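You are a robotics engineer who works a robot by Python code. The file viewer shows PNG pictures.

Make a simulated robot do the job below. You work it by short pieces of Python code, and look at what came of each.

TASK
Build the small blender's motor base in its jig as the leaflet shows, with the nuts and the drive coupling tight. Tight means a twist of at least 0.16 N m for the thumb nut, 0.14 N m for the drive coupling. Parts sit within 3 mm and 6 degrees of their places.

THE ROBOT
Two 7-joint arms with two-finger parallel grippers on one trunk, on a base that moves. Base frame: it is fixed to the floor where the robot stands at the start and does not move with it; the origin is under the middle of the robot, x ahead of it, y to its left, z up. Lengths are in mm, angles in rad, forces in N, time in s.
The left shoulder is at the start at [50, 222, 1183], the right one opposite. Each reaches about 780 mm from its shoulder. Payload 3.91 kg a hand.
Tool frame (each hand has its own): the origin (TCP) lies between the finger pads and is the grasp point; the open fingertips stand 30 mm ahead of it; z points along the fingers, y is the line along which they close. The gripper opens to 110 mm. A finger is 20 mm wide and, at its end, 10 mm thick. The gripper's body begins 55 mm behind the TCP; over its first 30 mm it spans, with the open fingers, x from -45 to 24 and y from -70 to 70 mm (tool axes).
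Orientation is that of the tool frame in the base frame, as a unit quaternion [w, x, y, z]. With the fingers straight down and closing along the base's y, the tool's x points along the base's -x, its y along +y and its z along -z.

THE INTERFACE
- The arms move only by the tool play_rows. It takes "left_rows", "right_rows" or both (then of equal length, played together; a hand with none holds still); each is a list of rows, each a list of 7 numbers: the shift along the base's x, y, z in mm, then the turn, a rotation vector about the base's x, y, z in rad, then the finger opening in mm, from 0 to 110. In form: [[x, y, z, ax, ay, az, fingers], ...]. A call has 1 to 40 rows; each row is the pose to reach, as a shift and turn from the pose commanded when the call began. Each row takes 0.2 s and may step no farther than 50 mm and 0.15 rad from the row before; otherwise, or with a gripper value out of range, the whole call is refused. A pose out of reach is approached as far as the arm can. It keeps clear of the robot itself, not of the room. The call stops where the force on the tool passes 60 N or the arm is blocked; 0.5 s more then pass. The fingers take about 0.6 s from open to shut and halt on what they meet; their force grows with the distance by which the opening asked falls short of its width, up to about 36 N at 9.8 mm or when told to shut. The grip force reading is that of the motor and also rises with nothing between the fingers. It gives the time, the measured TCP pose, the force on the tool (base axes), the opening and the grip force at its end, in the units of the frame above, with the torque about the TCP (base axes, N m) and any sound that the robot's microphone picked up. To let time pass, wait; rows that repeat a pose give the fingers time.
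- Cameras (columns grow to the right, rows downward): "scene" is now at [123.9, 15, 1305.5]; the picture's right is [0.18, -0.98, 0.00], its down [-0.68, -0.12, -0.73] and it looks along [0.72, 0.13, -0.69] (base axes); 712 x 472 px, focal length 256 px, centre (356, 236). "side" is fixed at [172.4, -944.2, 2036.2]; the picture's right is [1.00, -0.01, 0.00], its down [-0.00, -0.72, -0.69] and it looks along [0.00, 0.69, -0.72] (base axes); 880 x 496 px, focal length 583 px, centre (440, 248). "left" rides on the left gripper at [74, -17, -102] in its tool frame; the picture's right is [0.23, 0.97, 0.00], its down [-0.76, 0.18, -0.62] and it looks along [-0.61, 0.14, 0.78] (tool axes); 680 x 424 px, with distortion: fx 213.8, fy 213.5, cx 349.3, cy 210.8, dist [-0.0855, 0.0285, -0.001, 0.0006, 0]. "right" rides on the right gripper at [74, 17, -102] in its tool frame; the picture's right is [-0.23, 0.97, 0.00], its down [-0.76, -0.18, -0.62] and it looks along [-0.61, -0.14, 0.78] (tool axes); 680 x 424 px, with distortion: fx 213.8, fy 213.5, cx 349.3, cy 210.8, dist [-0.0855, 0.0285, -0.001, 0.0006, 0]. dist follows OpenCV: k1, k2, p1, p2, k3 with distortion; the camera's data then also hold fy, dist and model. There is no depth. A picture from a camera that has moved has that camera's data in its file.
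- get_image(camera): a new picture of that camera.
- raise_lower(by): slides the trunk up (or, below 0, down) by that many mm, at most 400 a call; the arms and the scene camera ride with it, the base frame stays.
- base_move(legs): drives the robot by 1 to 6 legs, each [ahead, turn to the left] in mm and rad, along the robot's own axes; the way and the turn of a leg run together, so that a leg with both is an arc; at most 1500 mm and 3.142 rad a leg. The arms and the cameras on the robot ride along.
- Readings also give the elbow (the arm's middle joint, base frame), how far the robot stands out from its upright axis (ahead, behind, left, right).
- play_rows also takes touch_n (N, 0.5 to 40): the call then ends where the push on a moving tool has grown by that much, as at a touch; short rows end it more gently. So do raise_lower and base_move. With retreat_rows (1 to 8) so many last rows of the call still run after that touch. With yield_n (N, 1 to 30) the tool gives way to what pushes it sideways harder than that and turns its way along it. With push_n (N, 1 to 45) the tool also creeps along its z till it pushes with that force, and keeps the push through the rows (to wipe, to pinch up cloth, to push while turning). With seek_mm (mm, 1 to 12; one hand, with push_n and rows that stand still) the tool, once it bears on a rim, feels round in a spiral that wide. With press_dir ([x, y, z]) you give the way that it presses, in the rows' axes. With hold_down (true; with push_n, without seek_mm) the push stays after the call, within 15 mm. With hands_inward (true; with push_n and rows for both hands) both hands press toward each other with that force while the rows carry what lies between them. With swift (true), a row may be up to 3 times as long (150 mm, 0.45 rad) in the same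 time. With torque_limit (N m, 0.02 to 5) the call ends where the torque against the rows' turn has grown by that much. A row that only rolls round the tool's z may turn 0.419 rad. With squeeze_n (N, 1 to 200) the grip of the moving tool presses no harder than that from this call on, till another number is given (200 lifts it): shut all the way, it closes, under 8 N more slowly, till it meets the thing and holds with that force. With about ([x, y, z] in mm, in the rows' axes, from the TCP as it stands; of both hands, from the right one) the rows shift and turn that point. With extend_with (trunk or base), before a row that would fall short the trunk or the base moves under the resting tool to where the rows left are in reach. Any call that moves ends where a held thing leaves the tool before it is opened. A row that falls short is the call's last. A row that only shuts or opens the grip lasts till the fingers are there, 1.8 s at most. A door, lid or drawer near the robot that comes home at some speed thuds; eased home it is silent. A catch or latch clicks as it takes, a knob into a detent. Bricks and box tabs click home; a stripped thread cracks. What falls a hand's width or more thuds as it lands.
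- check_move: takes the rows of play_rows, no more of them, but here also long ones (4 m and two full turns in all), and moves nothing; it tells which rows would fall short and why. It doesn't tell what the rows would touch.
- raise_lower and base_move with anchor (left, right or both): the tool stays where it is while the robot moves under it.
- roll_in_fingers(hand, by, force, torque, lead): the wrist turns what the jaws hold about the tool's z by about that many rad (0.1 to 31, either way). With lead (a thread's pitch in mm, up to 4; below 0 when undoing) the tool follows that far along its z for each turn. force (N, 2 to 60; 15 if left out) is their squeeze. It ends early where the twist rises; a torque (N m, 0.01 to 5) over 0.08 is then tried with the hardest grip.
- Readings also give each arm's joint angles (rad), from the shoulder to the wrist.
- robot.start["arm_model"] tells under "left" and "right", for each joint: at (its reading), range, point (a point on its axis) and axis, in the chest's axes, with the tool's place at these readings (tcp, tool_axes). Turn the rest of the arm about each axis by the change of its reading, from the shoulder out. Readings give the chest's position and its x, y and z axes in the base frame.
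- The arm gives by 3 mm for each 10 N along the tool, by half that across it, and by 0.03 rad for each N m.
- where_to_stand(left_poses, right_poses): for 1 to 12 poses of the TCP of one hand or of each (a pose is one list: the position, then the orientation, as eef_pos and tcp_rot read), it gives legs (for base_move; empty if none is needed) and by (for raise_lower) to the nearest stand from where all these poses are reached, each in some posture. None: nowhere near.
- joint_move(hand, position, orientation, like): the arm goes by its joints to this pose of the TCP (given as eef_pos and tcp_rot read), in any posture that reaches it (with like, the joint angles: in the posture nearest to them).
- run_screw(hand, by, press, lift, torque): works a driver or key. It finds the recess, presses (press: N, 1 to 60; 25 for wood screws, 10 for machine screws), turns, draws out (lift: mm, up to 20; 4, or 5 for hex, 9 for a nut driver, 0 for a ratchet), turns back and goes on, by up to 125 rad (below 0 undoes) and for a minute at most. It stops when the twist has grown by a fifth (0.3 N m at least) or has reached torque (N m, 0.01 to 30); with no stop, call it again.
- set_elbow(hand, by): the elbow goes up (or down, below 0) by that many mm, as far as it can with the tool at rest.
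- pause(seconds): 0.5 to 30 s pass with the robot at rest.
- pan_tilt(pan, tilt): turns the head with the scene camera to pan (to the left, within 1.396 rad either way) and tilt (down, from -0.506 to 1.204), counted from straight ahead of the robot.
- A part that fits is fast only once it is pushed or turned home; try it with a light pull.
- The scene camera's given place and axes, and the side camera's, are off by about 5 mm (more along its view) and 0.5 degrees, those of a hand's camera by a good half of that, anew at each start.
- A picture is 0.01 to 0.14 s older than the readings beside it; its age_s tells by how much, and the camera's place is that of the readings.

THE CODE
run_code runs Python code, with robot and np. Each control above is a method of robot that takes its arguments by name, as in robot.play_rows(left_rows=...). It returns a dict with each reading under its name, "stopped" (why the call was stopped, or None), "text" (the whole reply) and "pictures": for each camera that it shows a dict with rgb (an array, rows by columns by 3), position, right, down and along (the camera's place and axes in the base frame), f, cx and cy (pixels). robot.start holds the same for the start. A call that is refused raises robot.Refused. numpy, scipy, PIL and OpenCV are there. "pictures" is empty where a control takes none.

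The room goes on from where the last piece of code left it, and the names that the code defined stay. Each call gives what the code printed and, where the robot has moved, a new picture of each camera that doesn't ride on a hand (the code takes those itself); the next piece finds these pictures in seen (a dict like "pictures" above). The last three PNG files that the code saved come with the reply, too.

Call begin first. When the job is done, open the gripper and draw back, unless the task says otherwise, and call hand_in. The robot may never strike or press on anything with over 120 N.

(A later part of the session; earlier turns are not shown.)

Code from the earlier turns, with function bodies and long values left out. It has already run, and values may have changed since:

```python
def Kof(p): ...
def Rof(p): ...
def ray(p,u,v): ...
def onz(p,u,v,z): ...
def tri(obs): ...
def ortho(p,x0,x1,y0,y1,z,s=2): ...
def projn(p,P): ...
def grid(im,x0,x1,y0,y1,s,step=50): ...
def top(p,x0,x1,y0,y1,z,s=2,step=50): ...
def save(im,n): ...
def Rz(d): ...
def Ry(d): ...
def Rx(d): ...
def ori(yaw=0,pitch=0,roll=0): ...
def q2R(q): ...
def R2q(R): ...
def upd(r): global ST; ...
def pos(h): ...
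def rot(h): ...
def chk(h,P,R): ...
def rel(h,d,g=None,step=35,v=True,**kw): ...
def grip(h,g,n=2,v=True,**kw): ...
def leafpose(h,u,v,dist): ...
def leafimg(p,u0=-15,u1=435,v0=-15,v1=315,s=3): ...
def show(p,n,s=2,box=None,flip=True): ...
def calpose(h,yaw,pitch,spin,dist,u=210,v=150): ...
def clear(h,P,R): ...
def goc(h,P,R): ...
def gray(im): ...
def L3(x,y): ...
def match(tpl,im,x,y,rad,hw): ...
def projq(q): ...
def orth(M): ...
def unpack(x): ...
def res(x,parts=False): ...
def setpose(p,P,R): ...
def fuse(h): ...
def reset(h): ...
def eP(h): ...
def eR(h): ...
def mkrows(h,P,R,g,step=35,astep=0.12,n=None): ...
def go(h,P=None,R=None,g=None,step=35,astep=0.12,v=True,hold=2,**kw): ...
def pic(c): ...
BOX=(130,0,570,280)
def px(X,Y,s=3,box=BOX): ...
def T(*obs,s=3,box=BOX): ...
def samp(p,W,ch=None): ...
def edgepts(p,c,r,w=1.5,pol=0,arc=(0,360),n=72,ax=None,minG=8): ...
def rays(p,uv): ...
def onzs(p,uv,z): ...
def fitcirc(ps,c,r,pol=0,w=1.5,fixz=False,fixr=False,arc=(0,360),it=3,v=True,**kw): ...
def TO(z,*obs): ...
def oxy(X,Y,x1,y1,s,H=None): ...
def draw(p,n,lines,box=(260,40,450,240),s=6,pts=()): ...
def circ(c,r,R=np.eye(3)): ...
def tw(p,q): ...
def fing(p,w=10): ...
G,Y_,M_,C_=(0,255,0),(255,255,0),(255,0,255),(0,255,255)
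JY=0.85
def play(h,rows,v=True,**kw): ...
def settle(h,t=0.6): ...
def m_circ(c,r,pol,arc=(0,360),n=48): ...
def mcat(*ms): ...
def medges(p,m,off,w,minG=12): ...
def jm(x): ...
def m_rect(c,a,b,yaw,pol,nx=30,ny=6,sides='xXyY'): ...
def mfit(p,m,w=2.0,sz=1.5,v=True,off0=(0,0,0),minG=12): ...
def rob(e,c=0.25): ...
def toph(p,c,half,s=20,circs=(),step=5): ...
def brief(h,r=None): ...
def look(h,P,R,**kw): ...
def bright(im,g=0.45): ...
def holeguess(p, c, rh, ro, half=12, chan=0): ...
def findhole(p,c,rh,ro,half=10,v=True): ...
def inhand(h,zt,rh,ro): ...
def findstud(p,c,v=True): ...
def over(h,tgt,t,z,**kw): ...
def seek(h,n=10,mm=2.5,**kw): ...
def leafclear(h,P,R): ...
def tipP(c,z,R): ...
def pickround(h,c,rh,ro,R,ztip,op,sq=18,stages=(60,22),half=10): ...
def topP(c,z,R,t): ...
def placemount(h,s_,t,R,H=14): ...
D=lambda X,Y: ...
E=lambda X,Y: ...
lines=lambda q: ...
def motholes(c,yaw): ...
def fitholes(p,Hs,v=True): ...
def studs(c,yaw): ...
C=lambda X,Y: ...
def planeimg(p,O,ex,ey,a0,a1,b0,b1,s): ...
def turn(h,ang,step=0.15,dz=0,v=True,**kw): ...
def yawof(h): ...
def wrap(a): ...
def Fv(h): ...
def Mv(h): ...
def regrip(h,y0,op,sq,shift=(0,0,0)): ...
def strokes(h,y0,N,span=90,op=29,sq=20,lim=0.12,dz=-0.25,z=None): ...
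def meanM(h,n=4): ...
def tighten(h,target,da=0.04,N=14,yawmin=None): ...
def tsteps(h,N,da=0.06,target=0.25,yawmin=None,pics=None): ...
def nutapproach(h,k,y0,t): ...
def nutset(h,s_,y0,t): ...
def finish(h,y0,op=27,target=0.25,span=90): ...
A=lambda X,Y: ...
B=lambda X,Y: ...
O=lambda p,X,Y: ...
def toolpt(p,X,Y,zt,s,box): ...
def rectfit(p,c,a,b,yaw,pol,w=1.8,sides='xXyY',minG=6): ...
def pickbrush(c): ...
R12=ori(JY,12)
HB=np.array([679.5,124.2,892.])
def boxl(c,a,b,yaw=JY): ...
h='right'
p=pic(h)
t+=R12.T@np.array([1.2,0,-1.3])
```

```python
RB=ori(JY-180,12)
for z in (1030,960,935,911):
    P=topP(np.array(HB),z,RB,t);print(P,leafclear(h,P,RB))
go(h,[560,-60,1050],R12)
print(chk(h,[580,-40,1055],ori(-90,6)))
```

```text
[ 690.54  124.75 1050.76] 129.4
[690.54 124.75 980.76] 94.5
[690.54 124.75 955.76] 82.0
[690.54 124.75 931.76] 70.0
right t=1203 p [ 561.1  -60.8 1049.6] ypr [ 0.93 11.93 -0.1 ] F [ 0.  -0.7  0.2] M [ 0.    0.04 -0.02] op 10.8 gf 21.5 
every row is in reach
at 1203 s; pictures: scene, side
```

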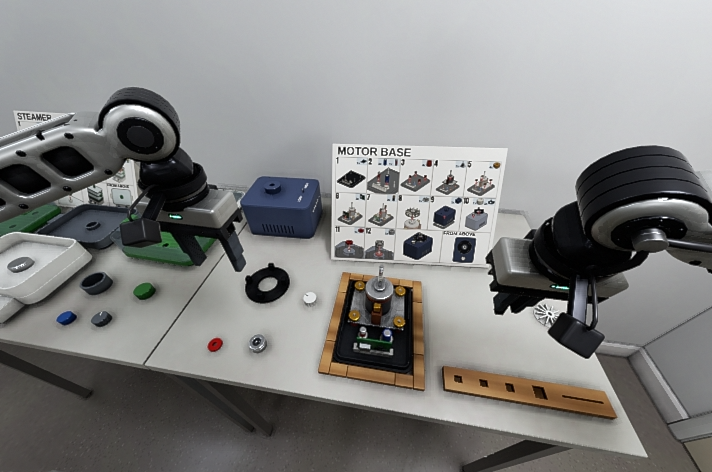

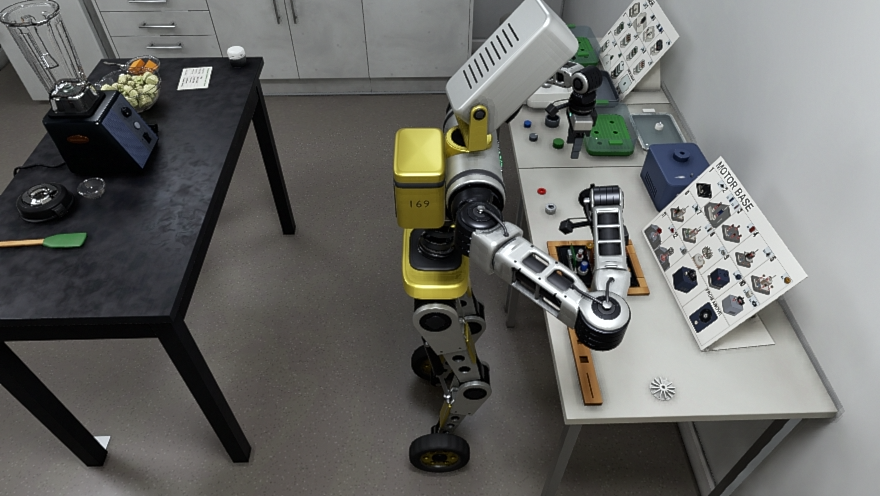

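```python
go(h,[580,-40,1055],ori(-90,6),v=False)
print(chk(h,[640,-10,1060],RB))
go(h,[640,-10,1060],RB)
P1=np.array([692,10,1060.]);P2=np.array([692,124.7,1060])
print(chk(h,P1,RB),chk(h,P2,RB),chk(h,topP(np.array(HB),911,RB,t),RB))
```

```text
every row is in reach
right t=1210 p [ 641.1  -11.4 1059.1] ypr [-179.2    12.06    0.03] F [ 1.2 -0.2 -0.6] M [0.01 0.01 0.02] op 10.8 gf 21.6 
every row is in reach every row is in reach every row is in reach
at 1210 s; pictures: scene, side
```

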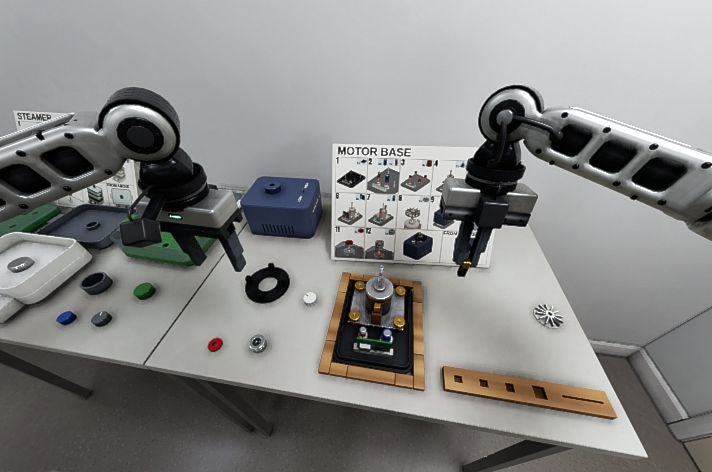

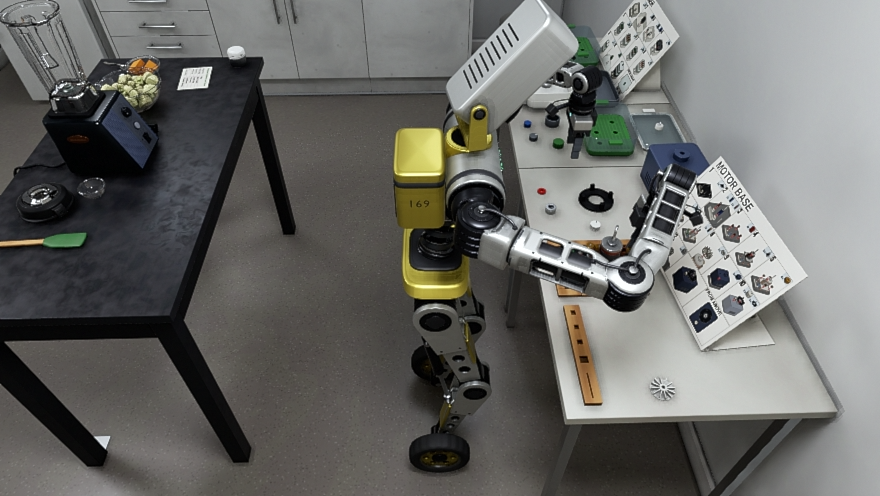

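```python
go(h,P1,RB,v=False);go(h,P2,RB,v=False)
HB=np.array(HB,float)
p=look(h,topP(HB,955,RB,t),RB,step=20);brief(h)
def rbox(c,a,b,yaw): return np.array(c)+np.array([[a,b,0],[a,-b,0],[-a,-b,0],[-a,b,0],[a,b,0]])@Rz(yaw).T
W=tw(p,t)[0]
save(np.hstack([draw(p,None,[],(300,70,410,230),6),draw(p,None,[(rbox(W,4.5,5.5,JY),G),(rbox(W-[0,0,36.6],4.5,5.5,JY),Y_),(rbox(HB,5.4,6.35,JY),M_),(rbox(HB,8,9,JY),C_)],(300,70,410,230),6)]),'a')
show(p,'b',3,BOX)
```

```text
right t=1214 p [689.7 121.4 976.5] ypr [-179.21   12.06    0.15] F [ 0.  -0.2  0.5] M [0.   0.   0.02] op 10.8 gf 21.8
at 1214 s; pictures: scene, side, a.png, b.png
```

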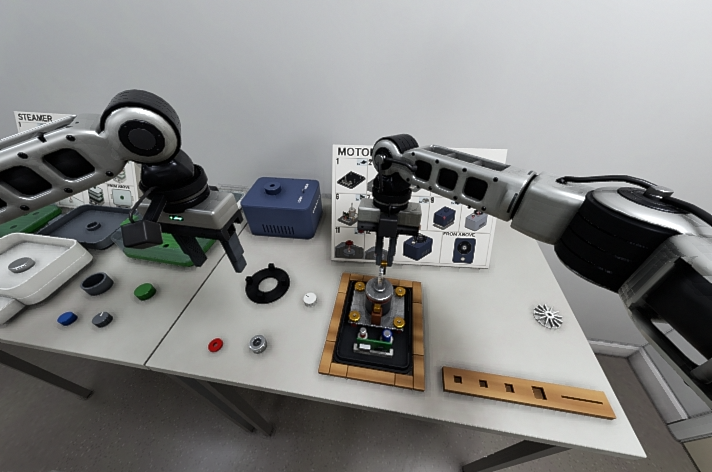

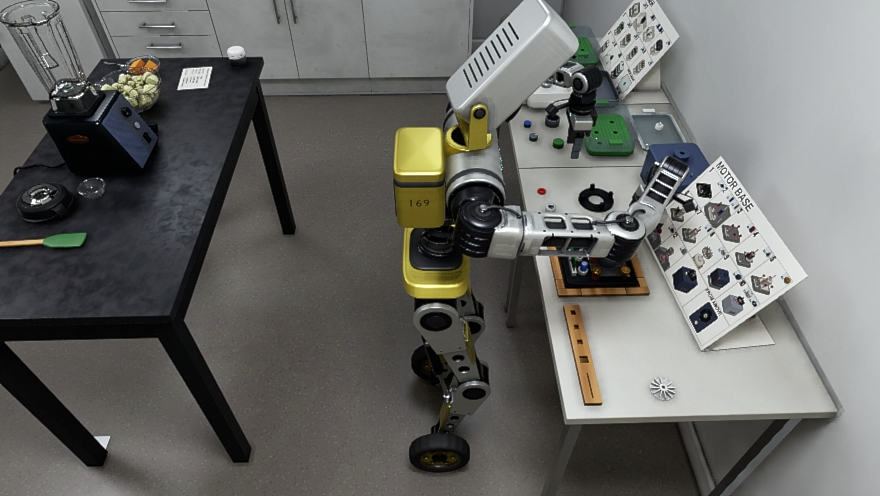

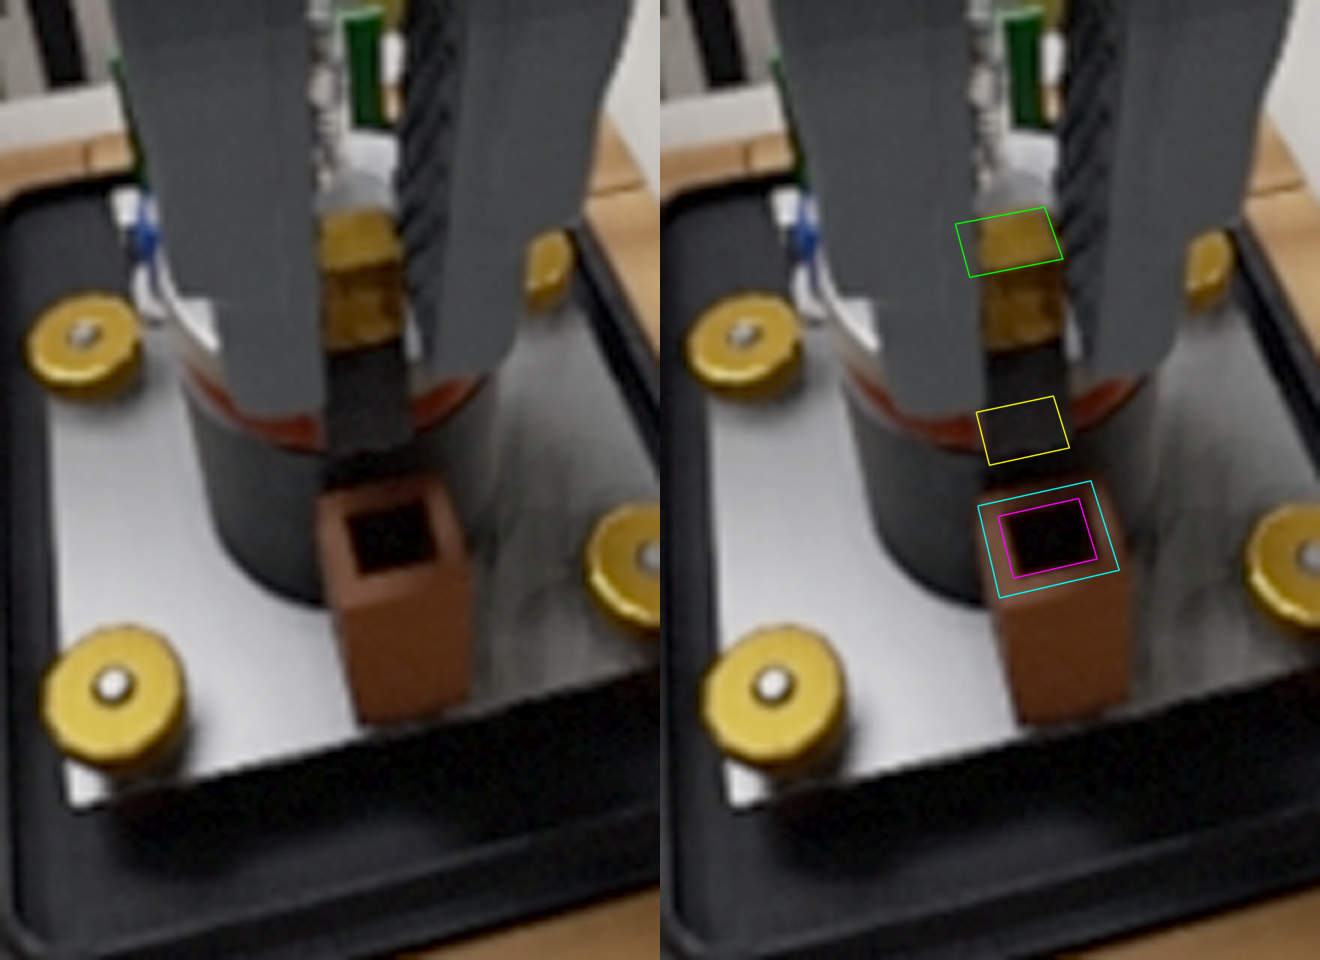

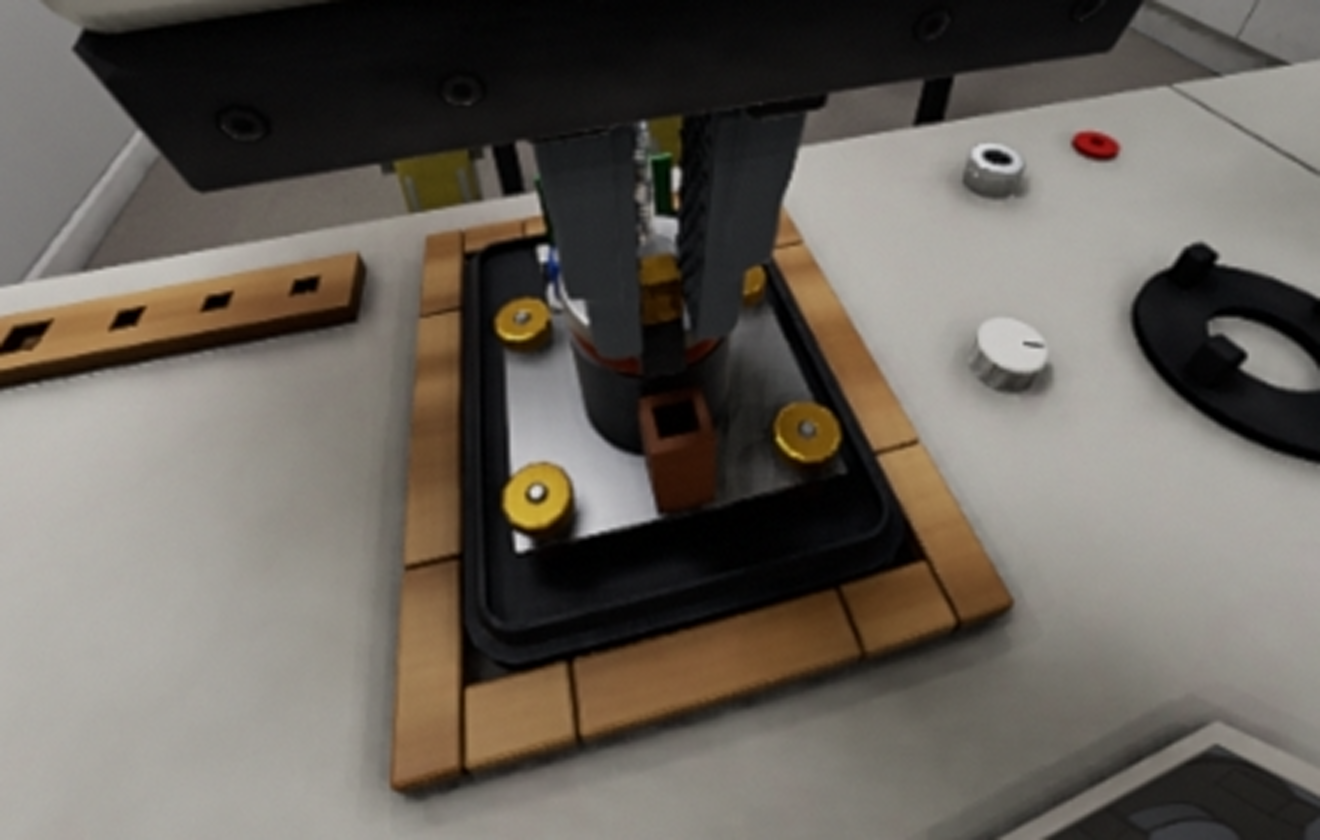

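```python
c=rectfit(p,HB,5.4,6.35,JY,1);print(c,W)
p=look(h,topP(c,940,RB,t),RB,step=6);brief(h)
c2=rectfit(p,c,5.4,6.35,JY,1,sides='XyY');W=tw(p,t)[0];print(c2,W)
save(np.hstack([draw(p,None,[],(310,90,400,220),7),draw(p,None,[(rbox(W,4.5,5.5,JY),G),(rbox(W-[0,0,36.6],4.5,5.5,JY),Y_),(rbox(c2,5.4,6.35,JY),M_)],(310,90,400,220),7)]),'a')
```

```text
off [0.33 0.72 0.  ] n 36 / 40 mad 0.17
[679.83 124.92 892.  ] [678.92 121.75 955.39]
right t=1215 p [691.5 125.8 960.4] ypr [-179.2    12.06    0.03] F [-0.8 -0.7 -0.1] M [ 0.04 -0.02 -0.02] op 10.8 gf 21.4 
off [-0.86 -1.78  0.  ] n 29 / 30 mad 0.11
[678.97 123.15 892.  ] [680.1  125.1  939.83]
at 1215 s; pictures: scene, side, a.png
```

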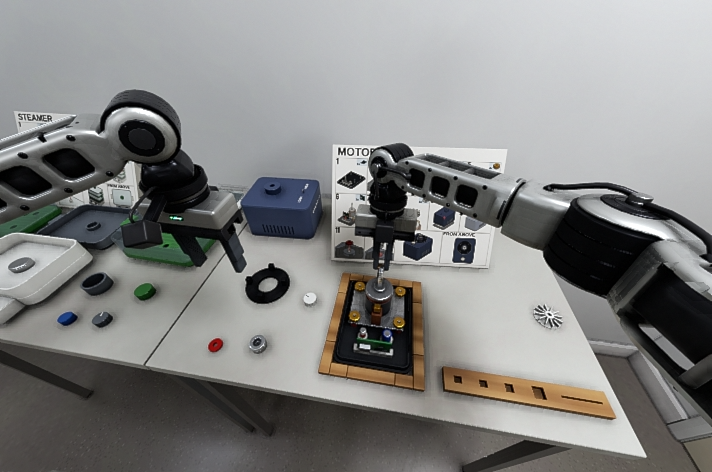

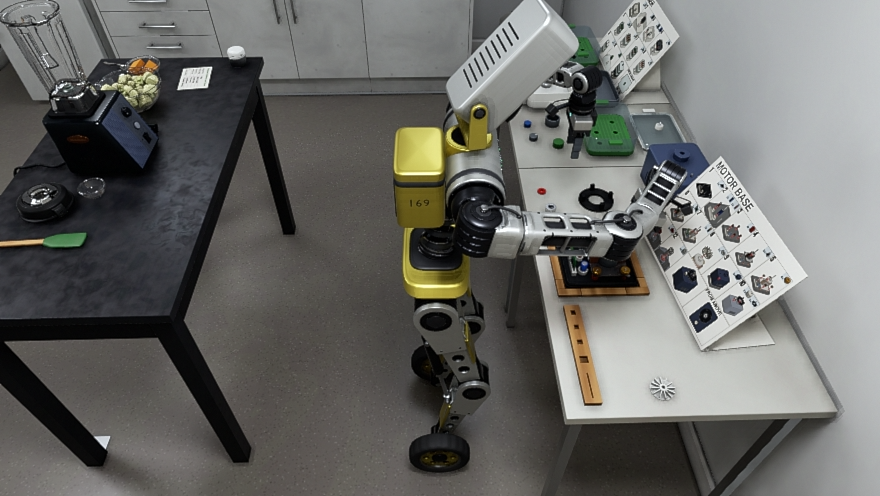

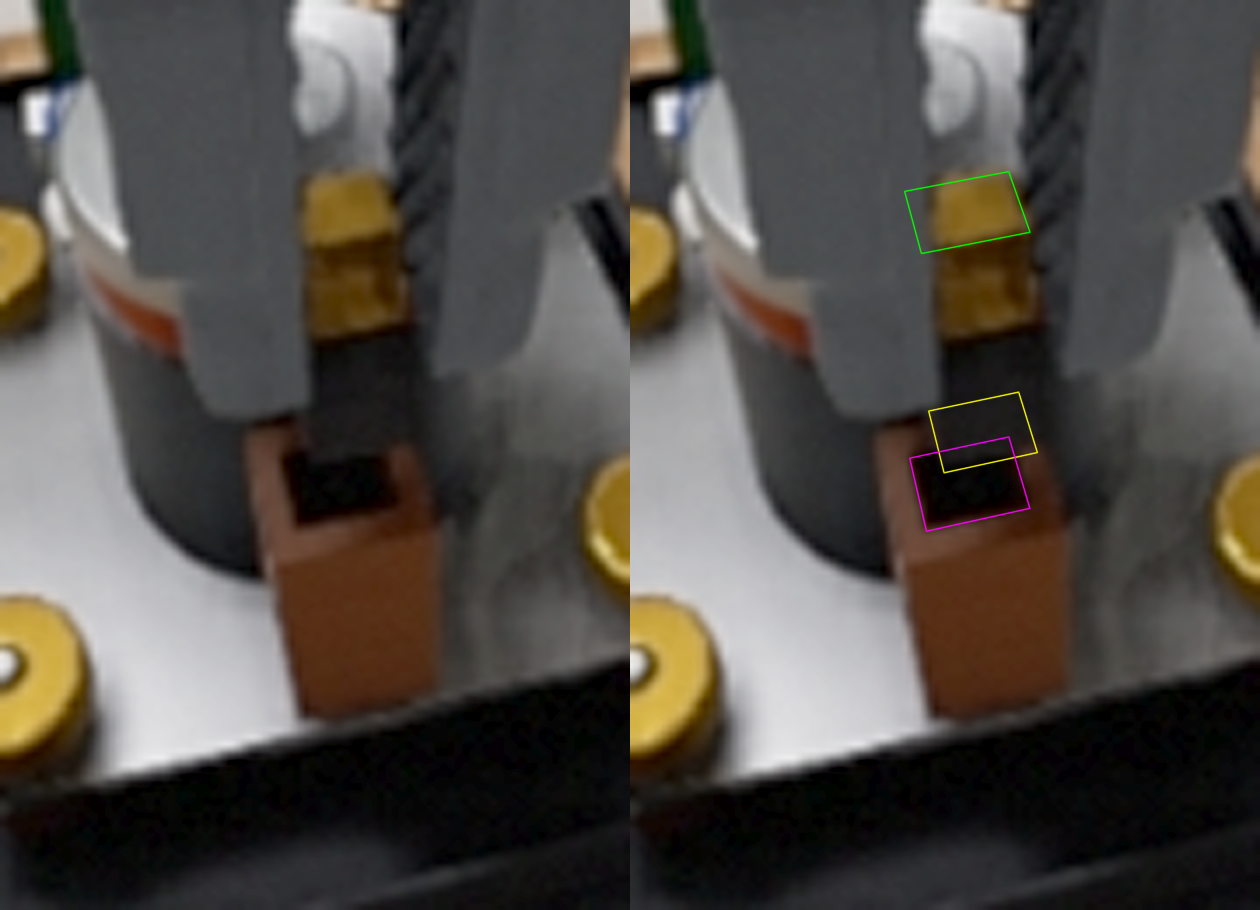

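```python
rel(h,[-1.1,-2.1,-7],step=4,v=False);settle(h);p=pic(h);brief(h)
c3=rectfit(p,c2,5.4,6.35,JY,1,sides='XyY');W=tw(p,t)[0];print(c3,W)
save(np.hstack([draw(p,None,[],(310,90,400,220),7),draw(p,None,[(rbox(W,4.5,5.5,JY),G),(rbox(W-[0,0,36.6],4.5,5.5,JY),Y_),(rbox(c3,5.4,6.35,JY),M_)],(310,90,400,220),7)]),'a')
```

```text
right t=1217 p [690.6 123.1 952.9] ypr [-179.2    12.06    0.03] F [ 0.8 -0.1  0. ] M [ 0.01 -0.03 -0.02] op 10.8 gf 21.0 
off [ 0.41 -0.61  0.  ] n 17 / 30 mad 0.10
[679.39 122.54 892.  ] [679.24 122.79 932.59]
at 1217 s; pictures: scene, side, a.png
```

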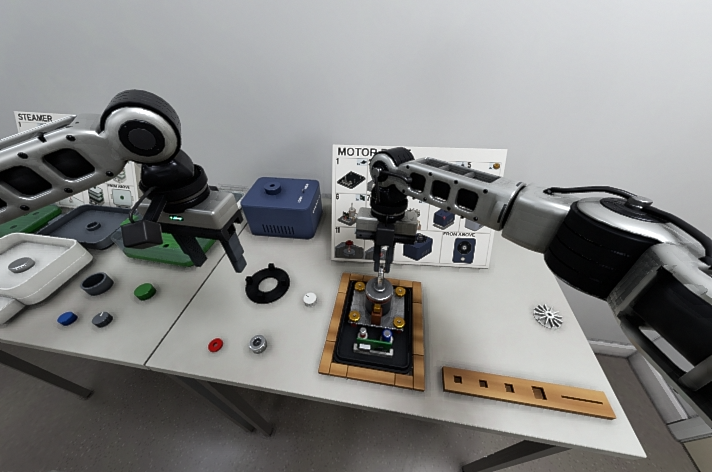

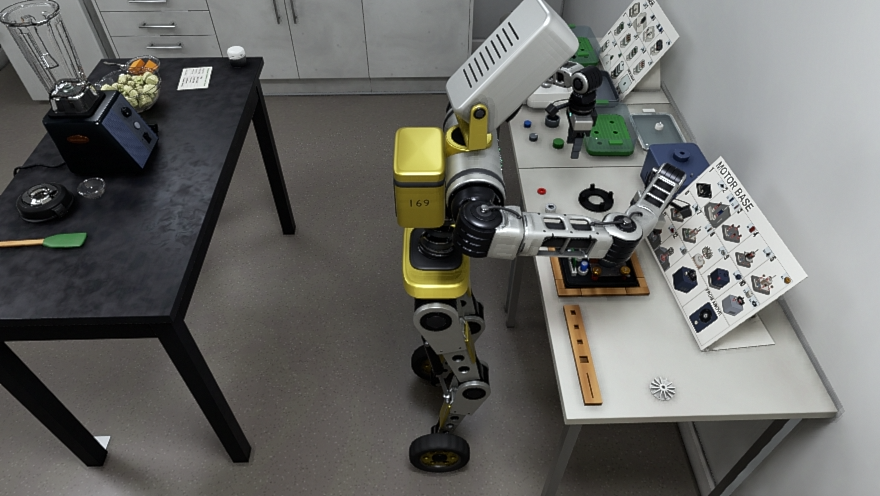

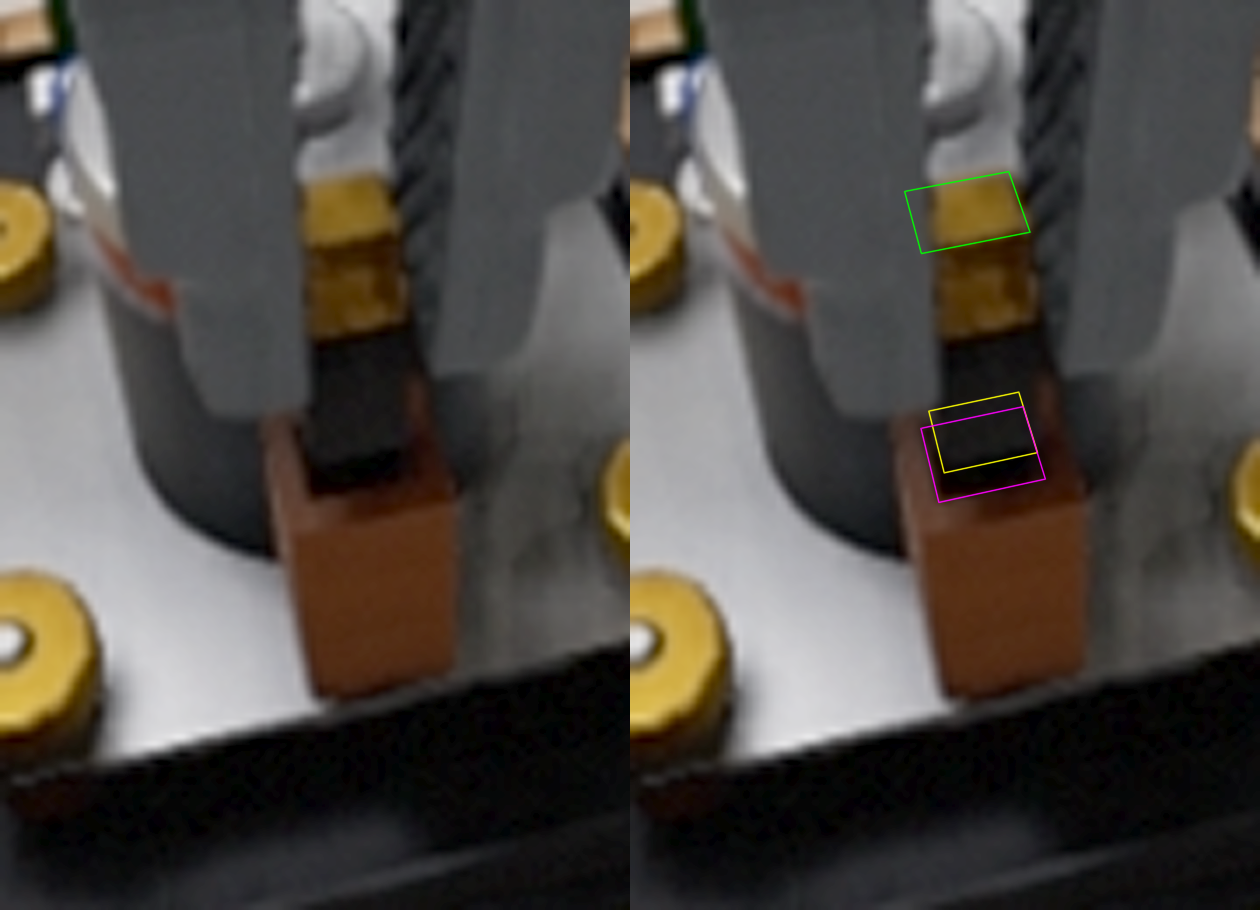

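```python
rel(h,[0.2,-0.5,-1],step=2,v=False)
rel(h,[0,0,-18],step=1.5,touch_n=4);print(eP(h)+eR(h)@t)
p=pic(h);show(p,'a',6,(290,70,420,220))
```

```text
right t=1220 p [690.8 124.9 936.5] ypr [-179.21   12.06    0.15] F [-0.7 -1.   0.8] M [-0.05 -0.03 -0.02] op 10.8 gf 20.8 STOP stopped in row 12 (right hand): the force on the tool changed by as much as was asked; the commanded pose now lies on the row's line, as far
[679.74 124.31 915.75]
at 1220 s; pictures: scene, side, a.png
```

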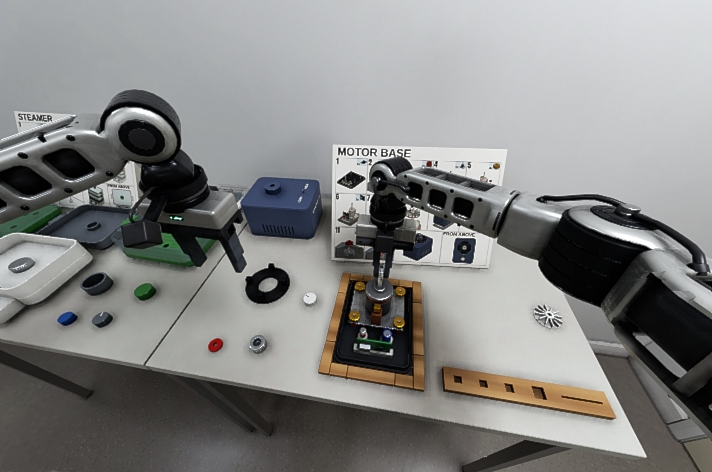

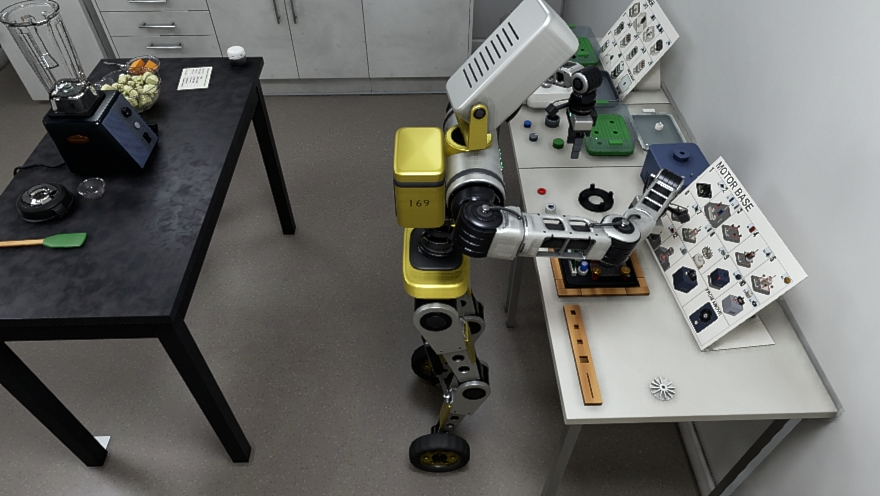

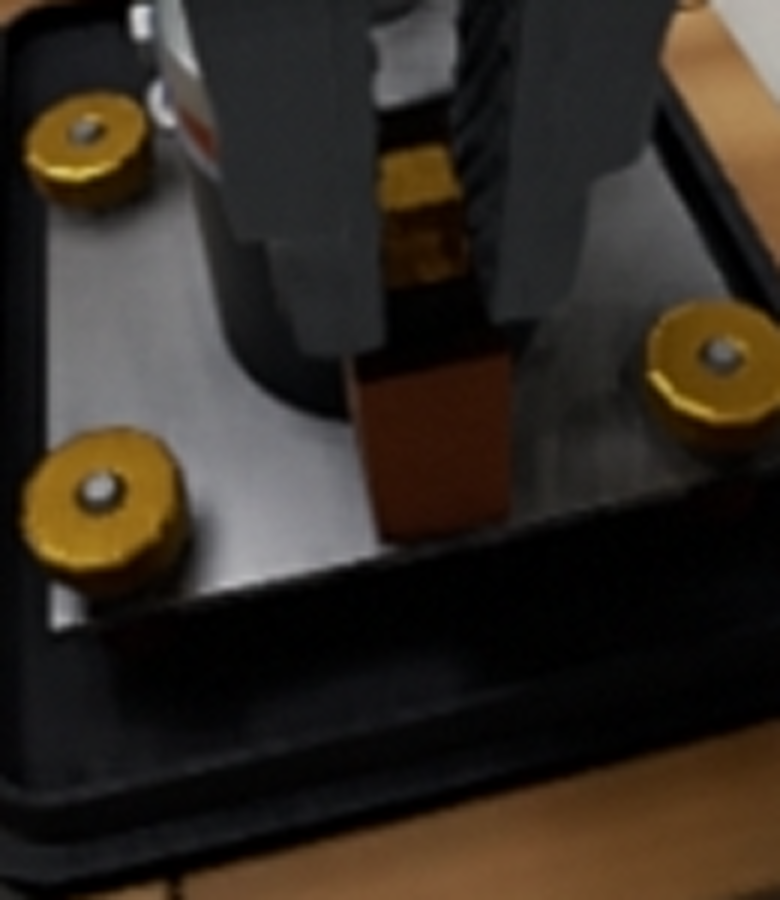

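```python
r=play(h,[[0,0,0,0,0,0,0]]*14,push_n=13,press_dir=[0,0,-1])
print(eP(h)+eR(h)@t)
```

```text
right t=1223 p [690.4 124.4 930.1] ypr [-179.18   12.29   -0.09] F [-1.2 -2.  13.1] M [-0.05  0.18  0.02] op 10.8 gf 20.9  heard: snap
[679.25 123.89 909.39]
at 1223 s; pictures: scene, side
```

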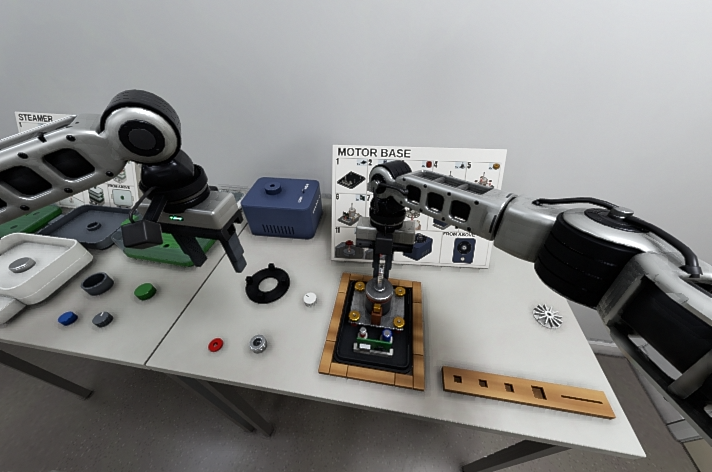

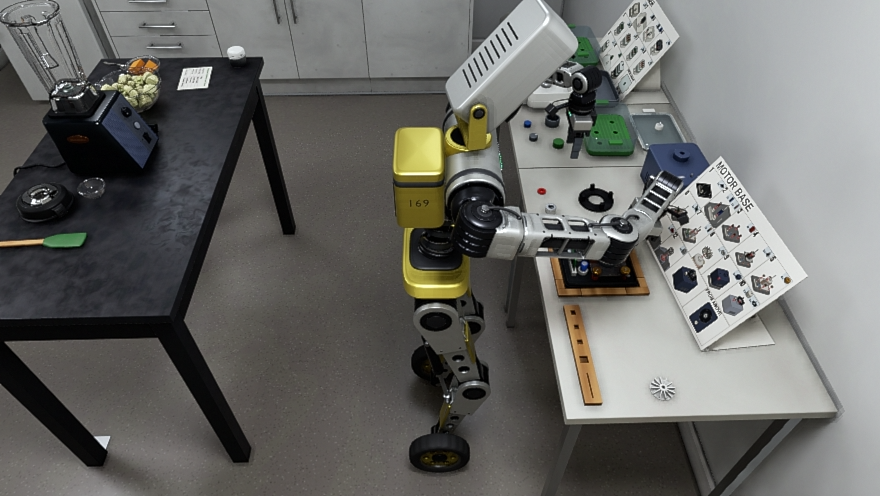

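```python
rel(h,[0,0,4.5],step=2)
grip(h,24,3,squeeze_n=200)
rel(h,[6,0,30],step=10)
grip(h,70,3,v=False)
settle(h);pB1=pic(h);show(pB1,'a',3,BOX)
rel(h,[15,0,50],step=20,v=False)
settle(h);pB2=pic(h);show(pB2,'b',3,BOX);brief(h)
```

```text
right t=1224 p [690.4 124.4 930.1] ypr [-179.18   12.17   -0.09] F [-0.2 -0.8  3.4] M [-0.05  0.05  0.  ] op 10.8 gf 21.6 
right t=1225 p [689.8 124.9 928.7] ypr [-179.18   12.17   -0.09] F [-0.1 -0.6 -0.7] M [ 0.    0.01 -0.01] op 23.9 gf 0.1 
right t=1226 p [695.7 125.4 958.5] ypr [-179.18   12.17   -0.09] F [-0.2  0.4  1.3] M [-0.01 -0.01  0.03] op 23.9 gf 0.1 
right t=1230 p [ 711.9  122.9 1007.4] ypr [-179.18   12.17   -0.09] F [-0.6  0.5 -0.2] M [ 0.   -0.03 -0.01] op 69.7 gf 0.1
at 1230 s; pictures: scene, side, a.png, b.png
```

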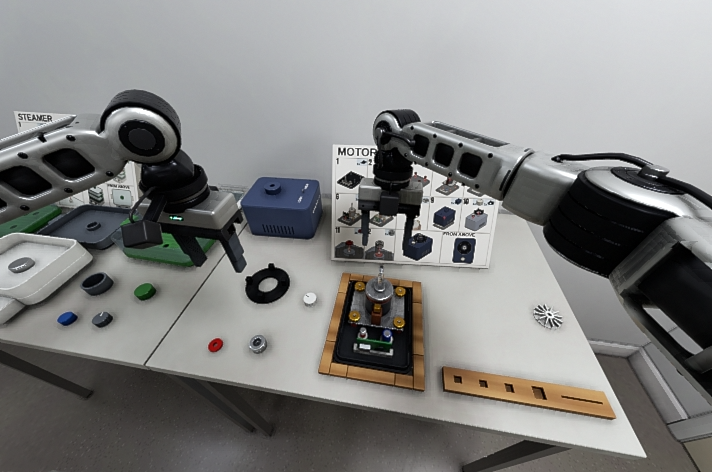

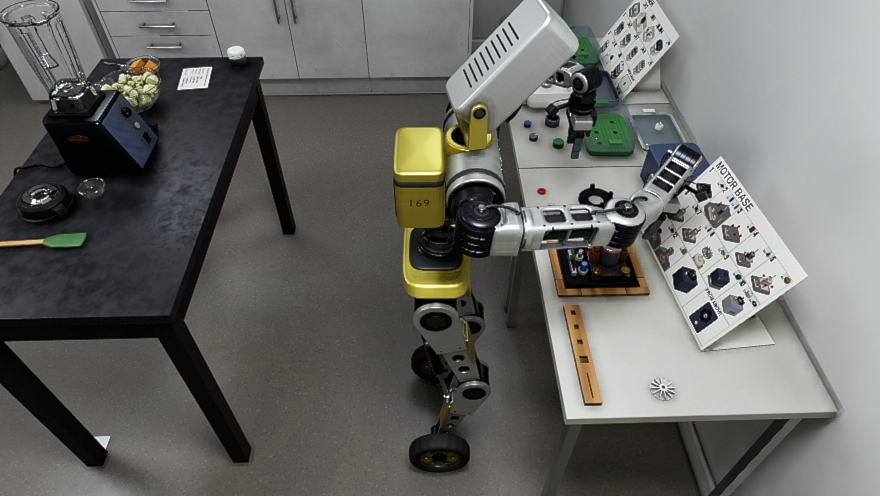

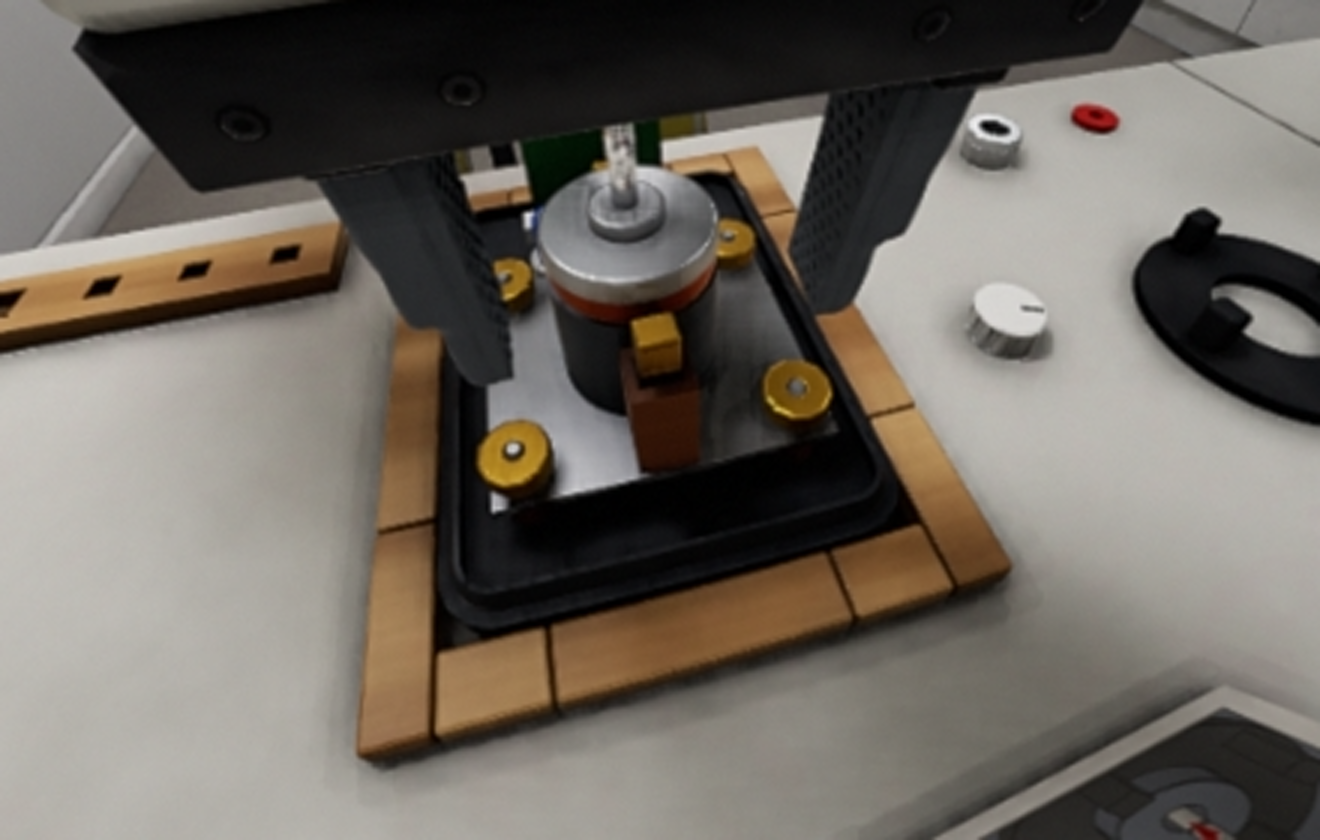

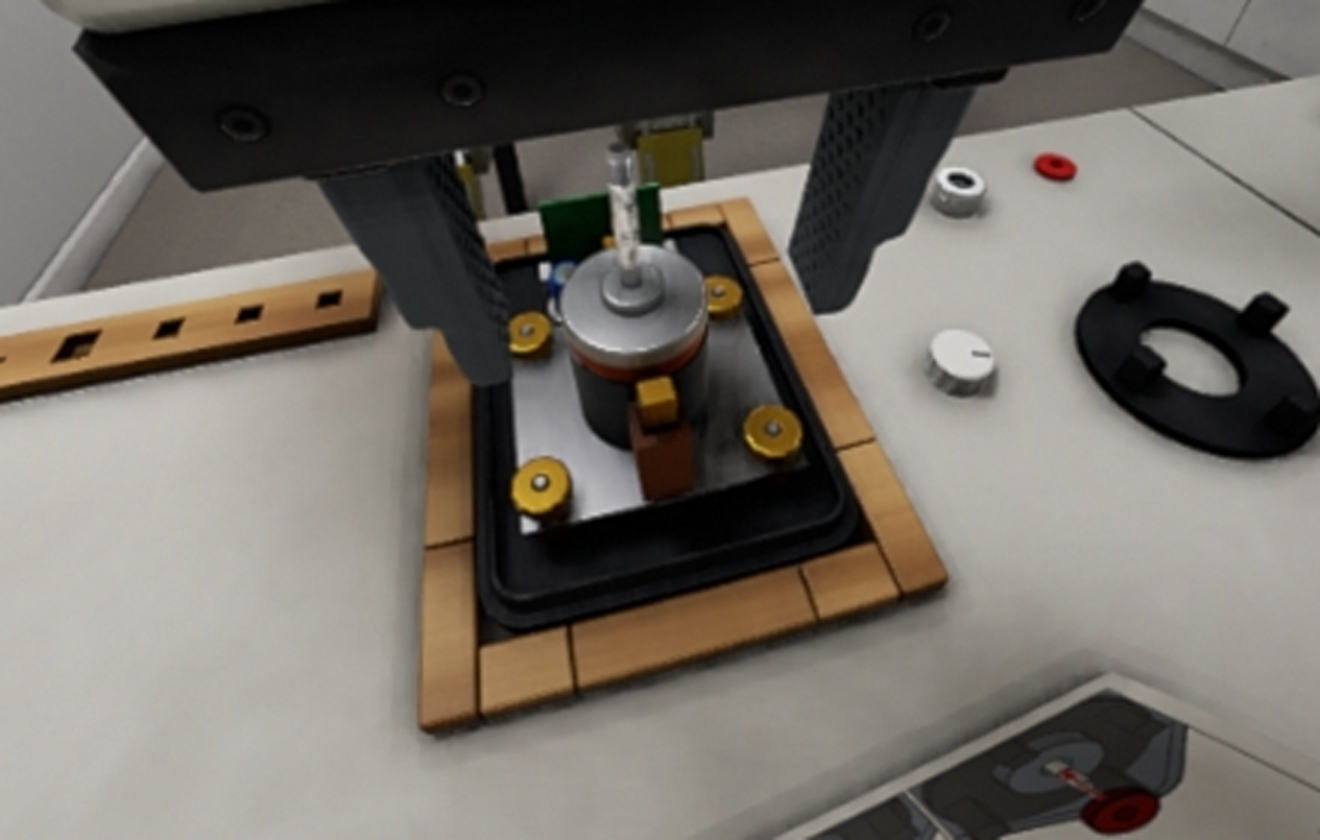

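```python
go(h,[692,124,1060],RB,v=False);go(h,[692,10,1060],RB,v=False);go(h,[620,-60,1060],ori(-90,6),v=False)
go(h,[620,-200,1020],ori(0,0),g=80,v=False)
FC=np.array([699.2,-254.5,832.3])
pf1=look(h,[690,-254.5,930],ori(0,0));brief(h)
show(pf1,'a',6,(270,90,450,250))
```

```text
right t=1240 p [ 688.3 -254.7  929.3] ypr [-0.23 -0.    0.11] F [ 0.  -0.8  0.1] M [0.01 0.02 0.  ] op 80.0 gf 0.1 
at 1240 s; pictures: scene, side, a.png
```

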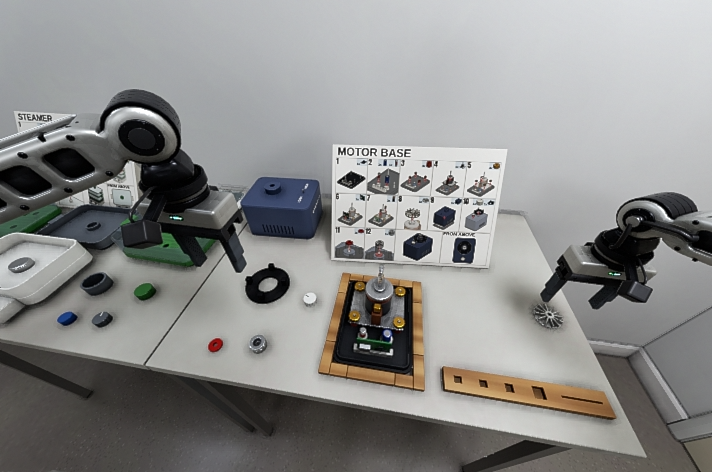

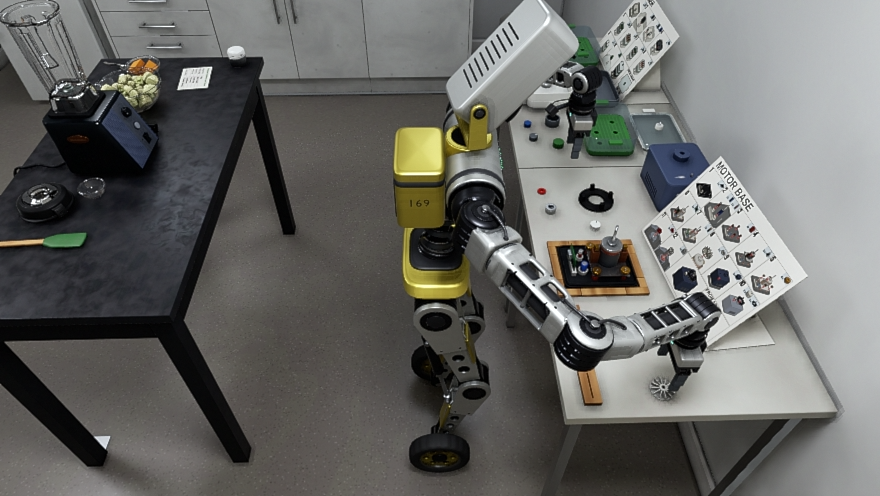

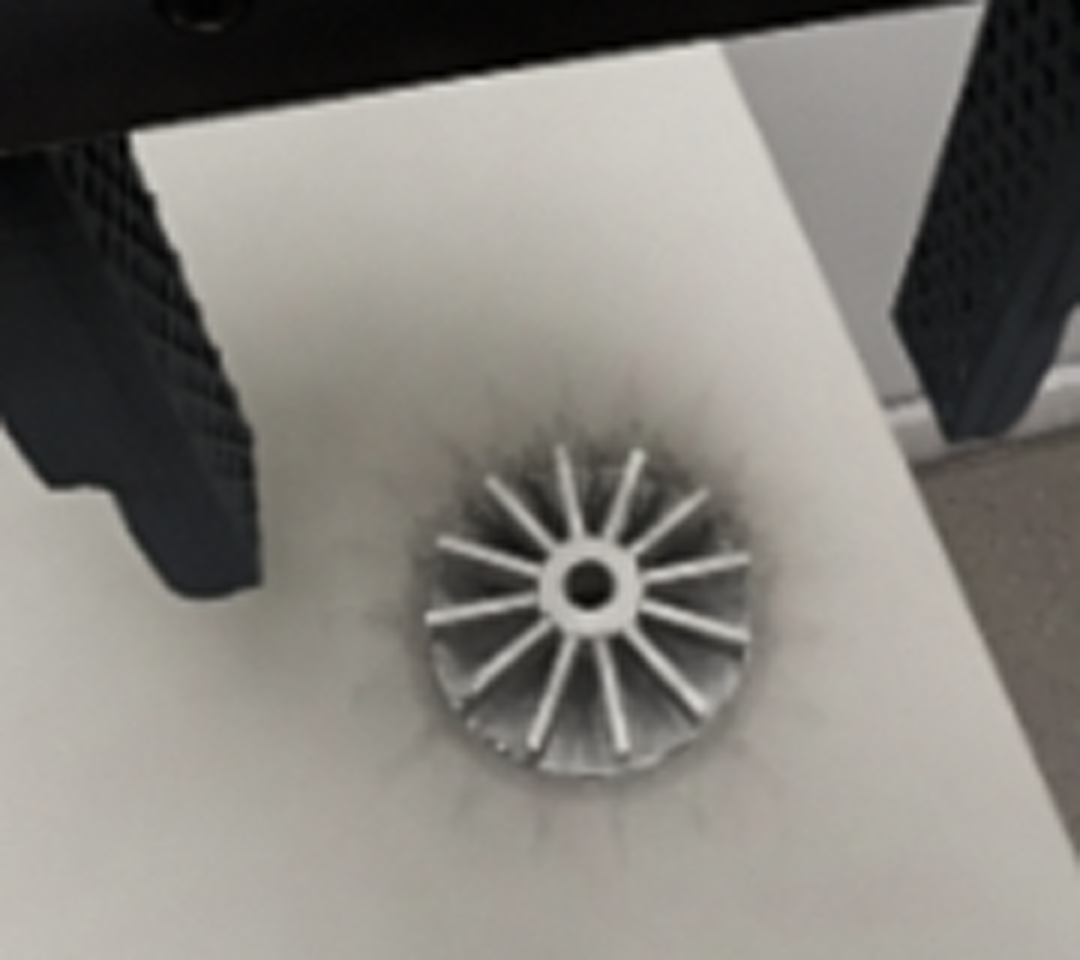

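```python
pf2=look(h,[699,-254.5,880],ori(0,0),g=84)
pf3=look(h,[660,-254.5,885],ori(0,0))
ps=[pf1,pf2,pf3]
c=FC.copy()
for q in ps:
    cc,m=findhole(q,c,4.3,9,8);print(cc,m)
x=fitcirc(ps,cc,4.3,pol=1,w=1.5);FC=x[:3].copy()
save(np.hstack([draw(pf2,None,[(circ(FC,x[3]),G),(circ(FC,29),Y_),(circ([*FC[:2],823],30),M_)],(290,90,430,220),5),draw(pf3,None,[(circ(FC,x[3]),G),(circ(FC,29),Y_),(circ([*FC[:2],823],30),M_)],(290,50,430,180),5)]),'a')
```

```text
hole [ 699.25 -254.86  832.3     4.33] score 0.86
[ 699.25 -254.86  832.3 ] 0.862320601940155
hole [ 698.75 -255.33  832.3     4.39] score 0.85
[ 698.75 -255.33  832.3 ] 0.8508093953132629
hole [ 698.78 -254.82  832.3     4.36] score 0.88
[ 698.78 -254.82  832.3 ] 0.8752857446670532
circ [ 699.59 -255.06  831.16    4.38] n [72, 72, 72] mad 0.10
at 1243 s; pictures: scene, side, a.png
```

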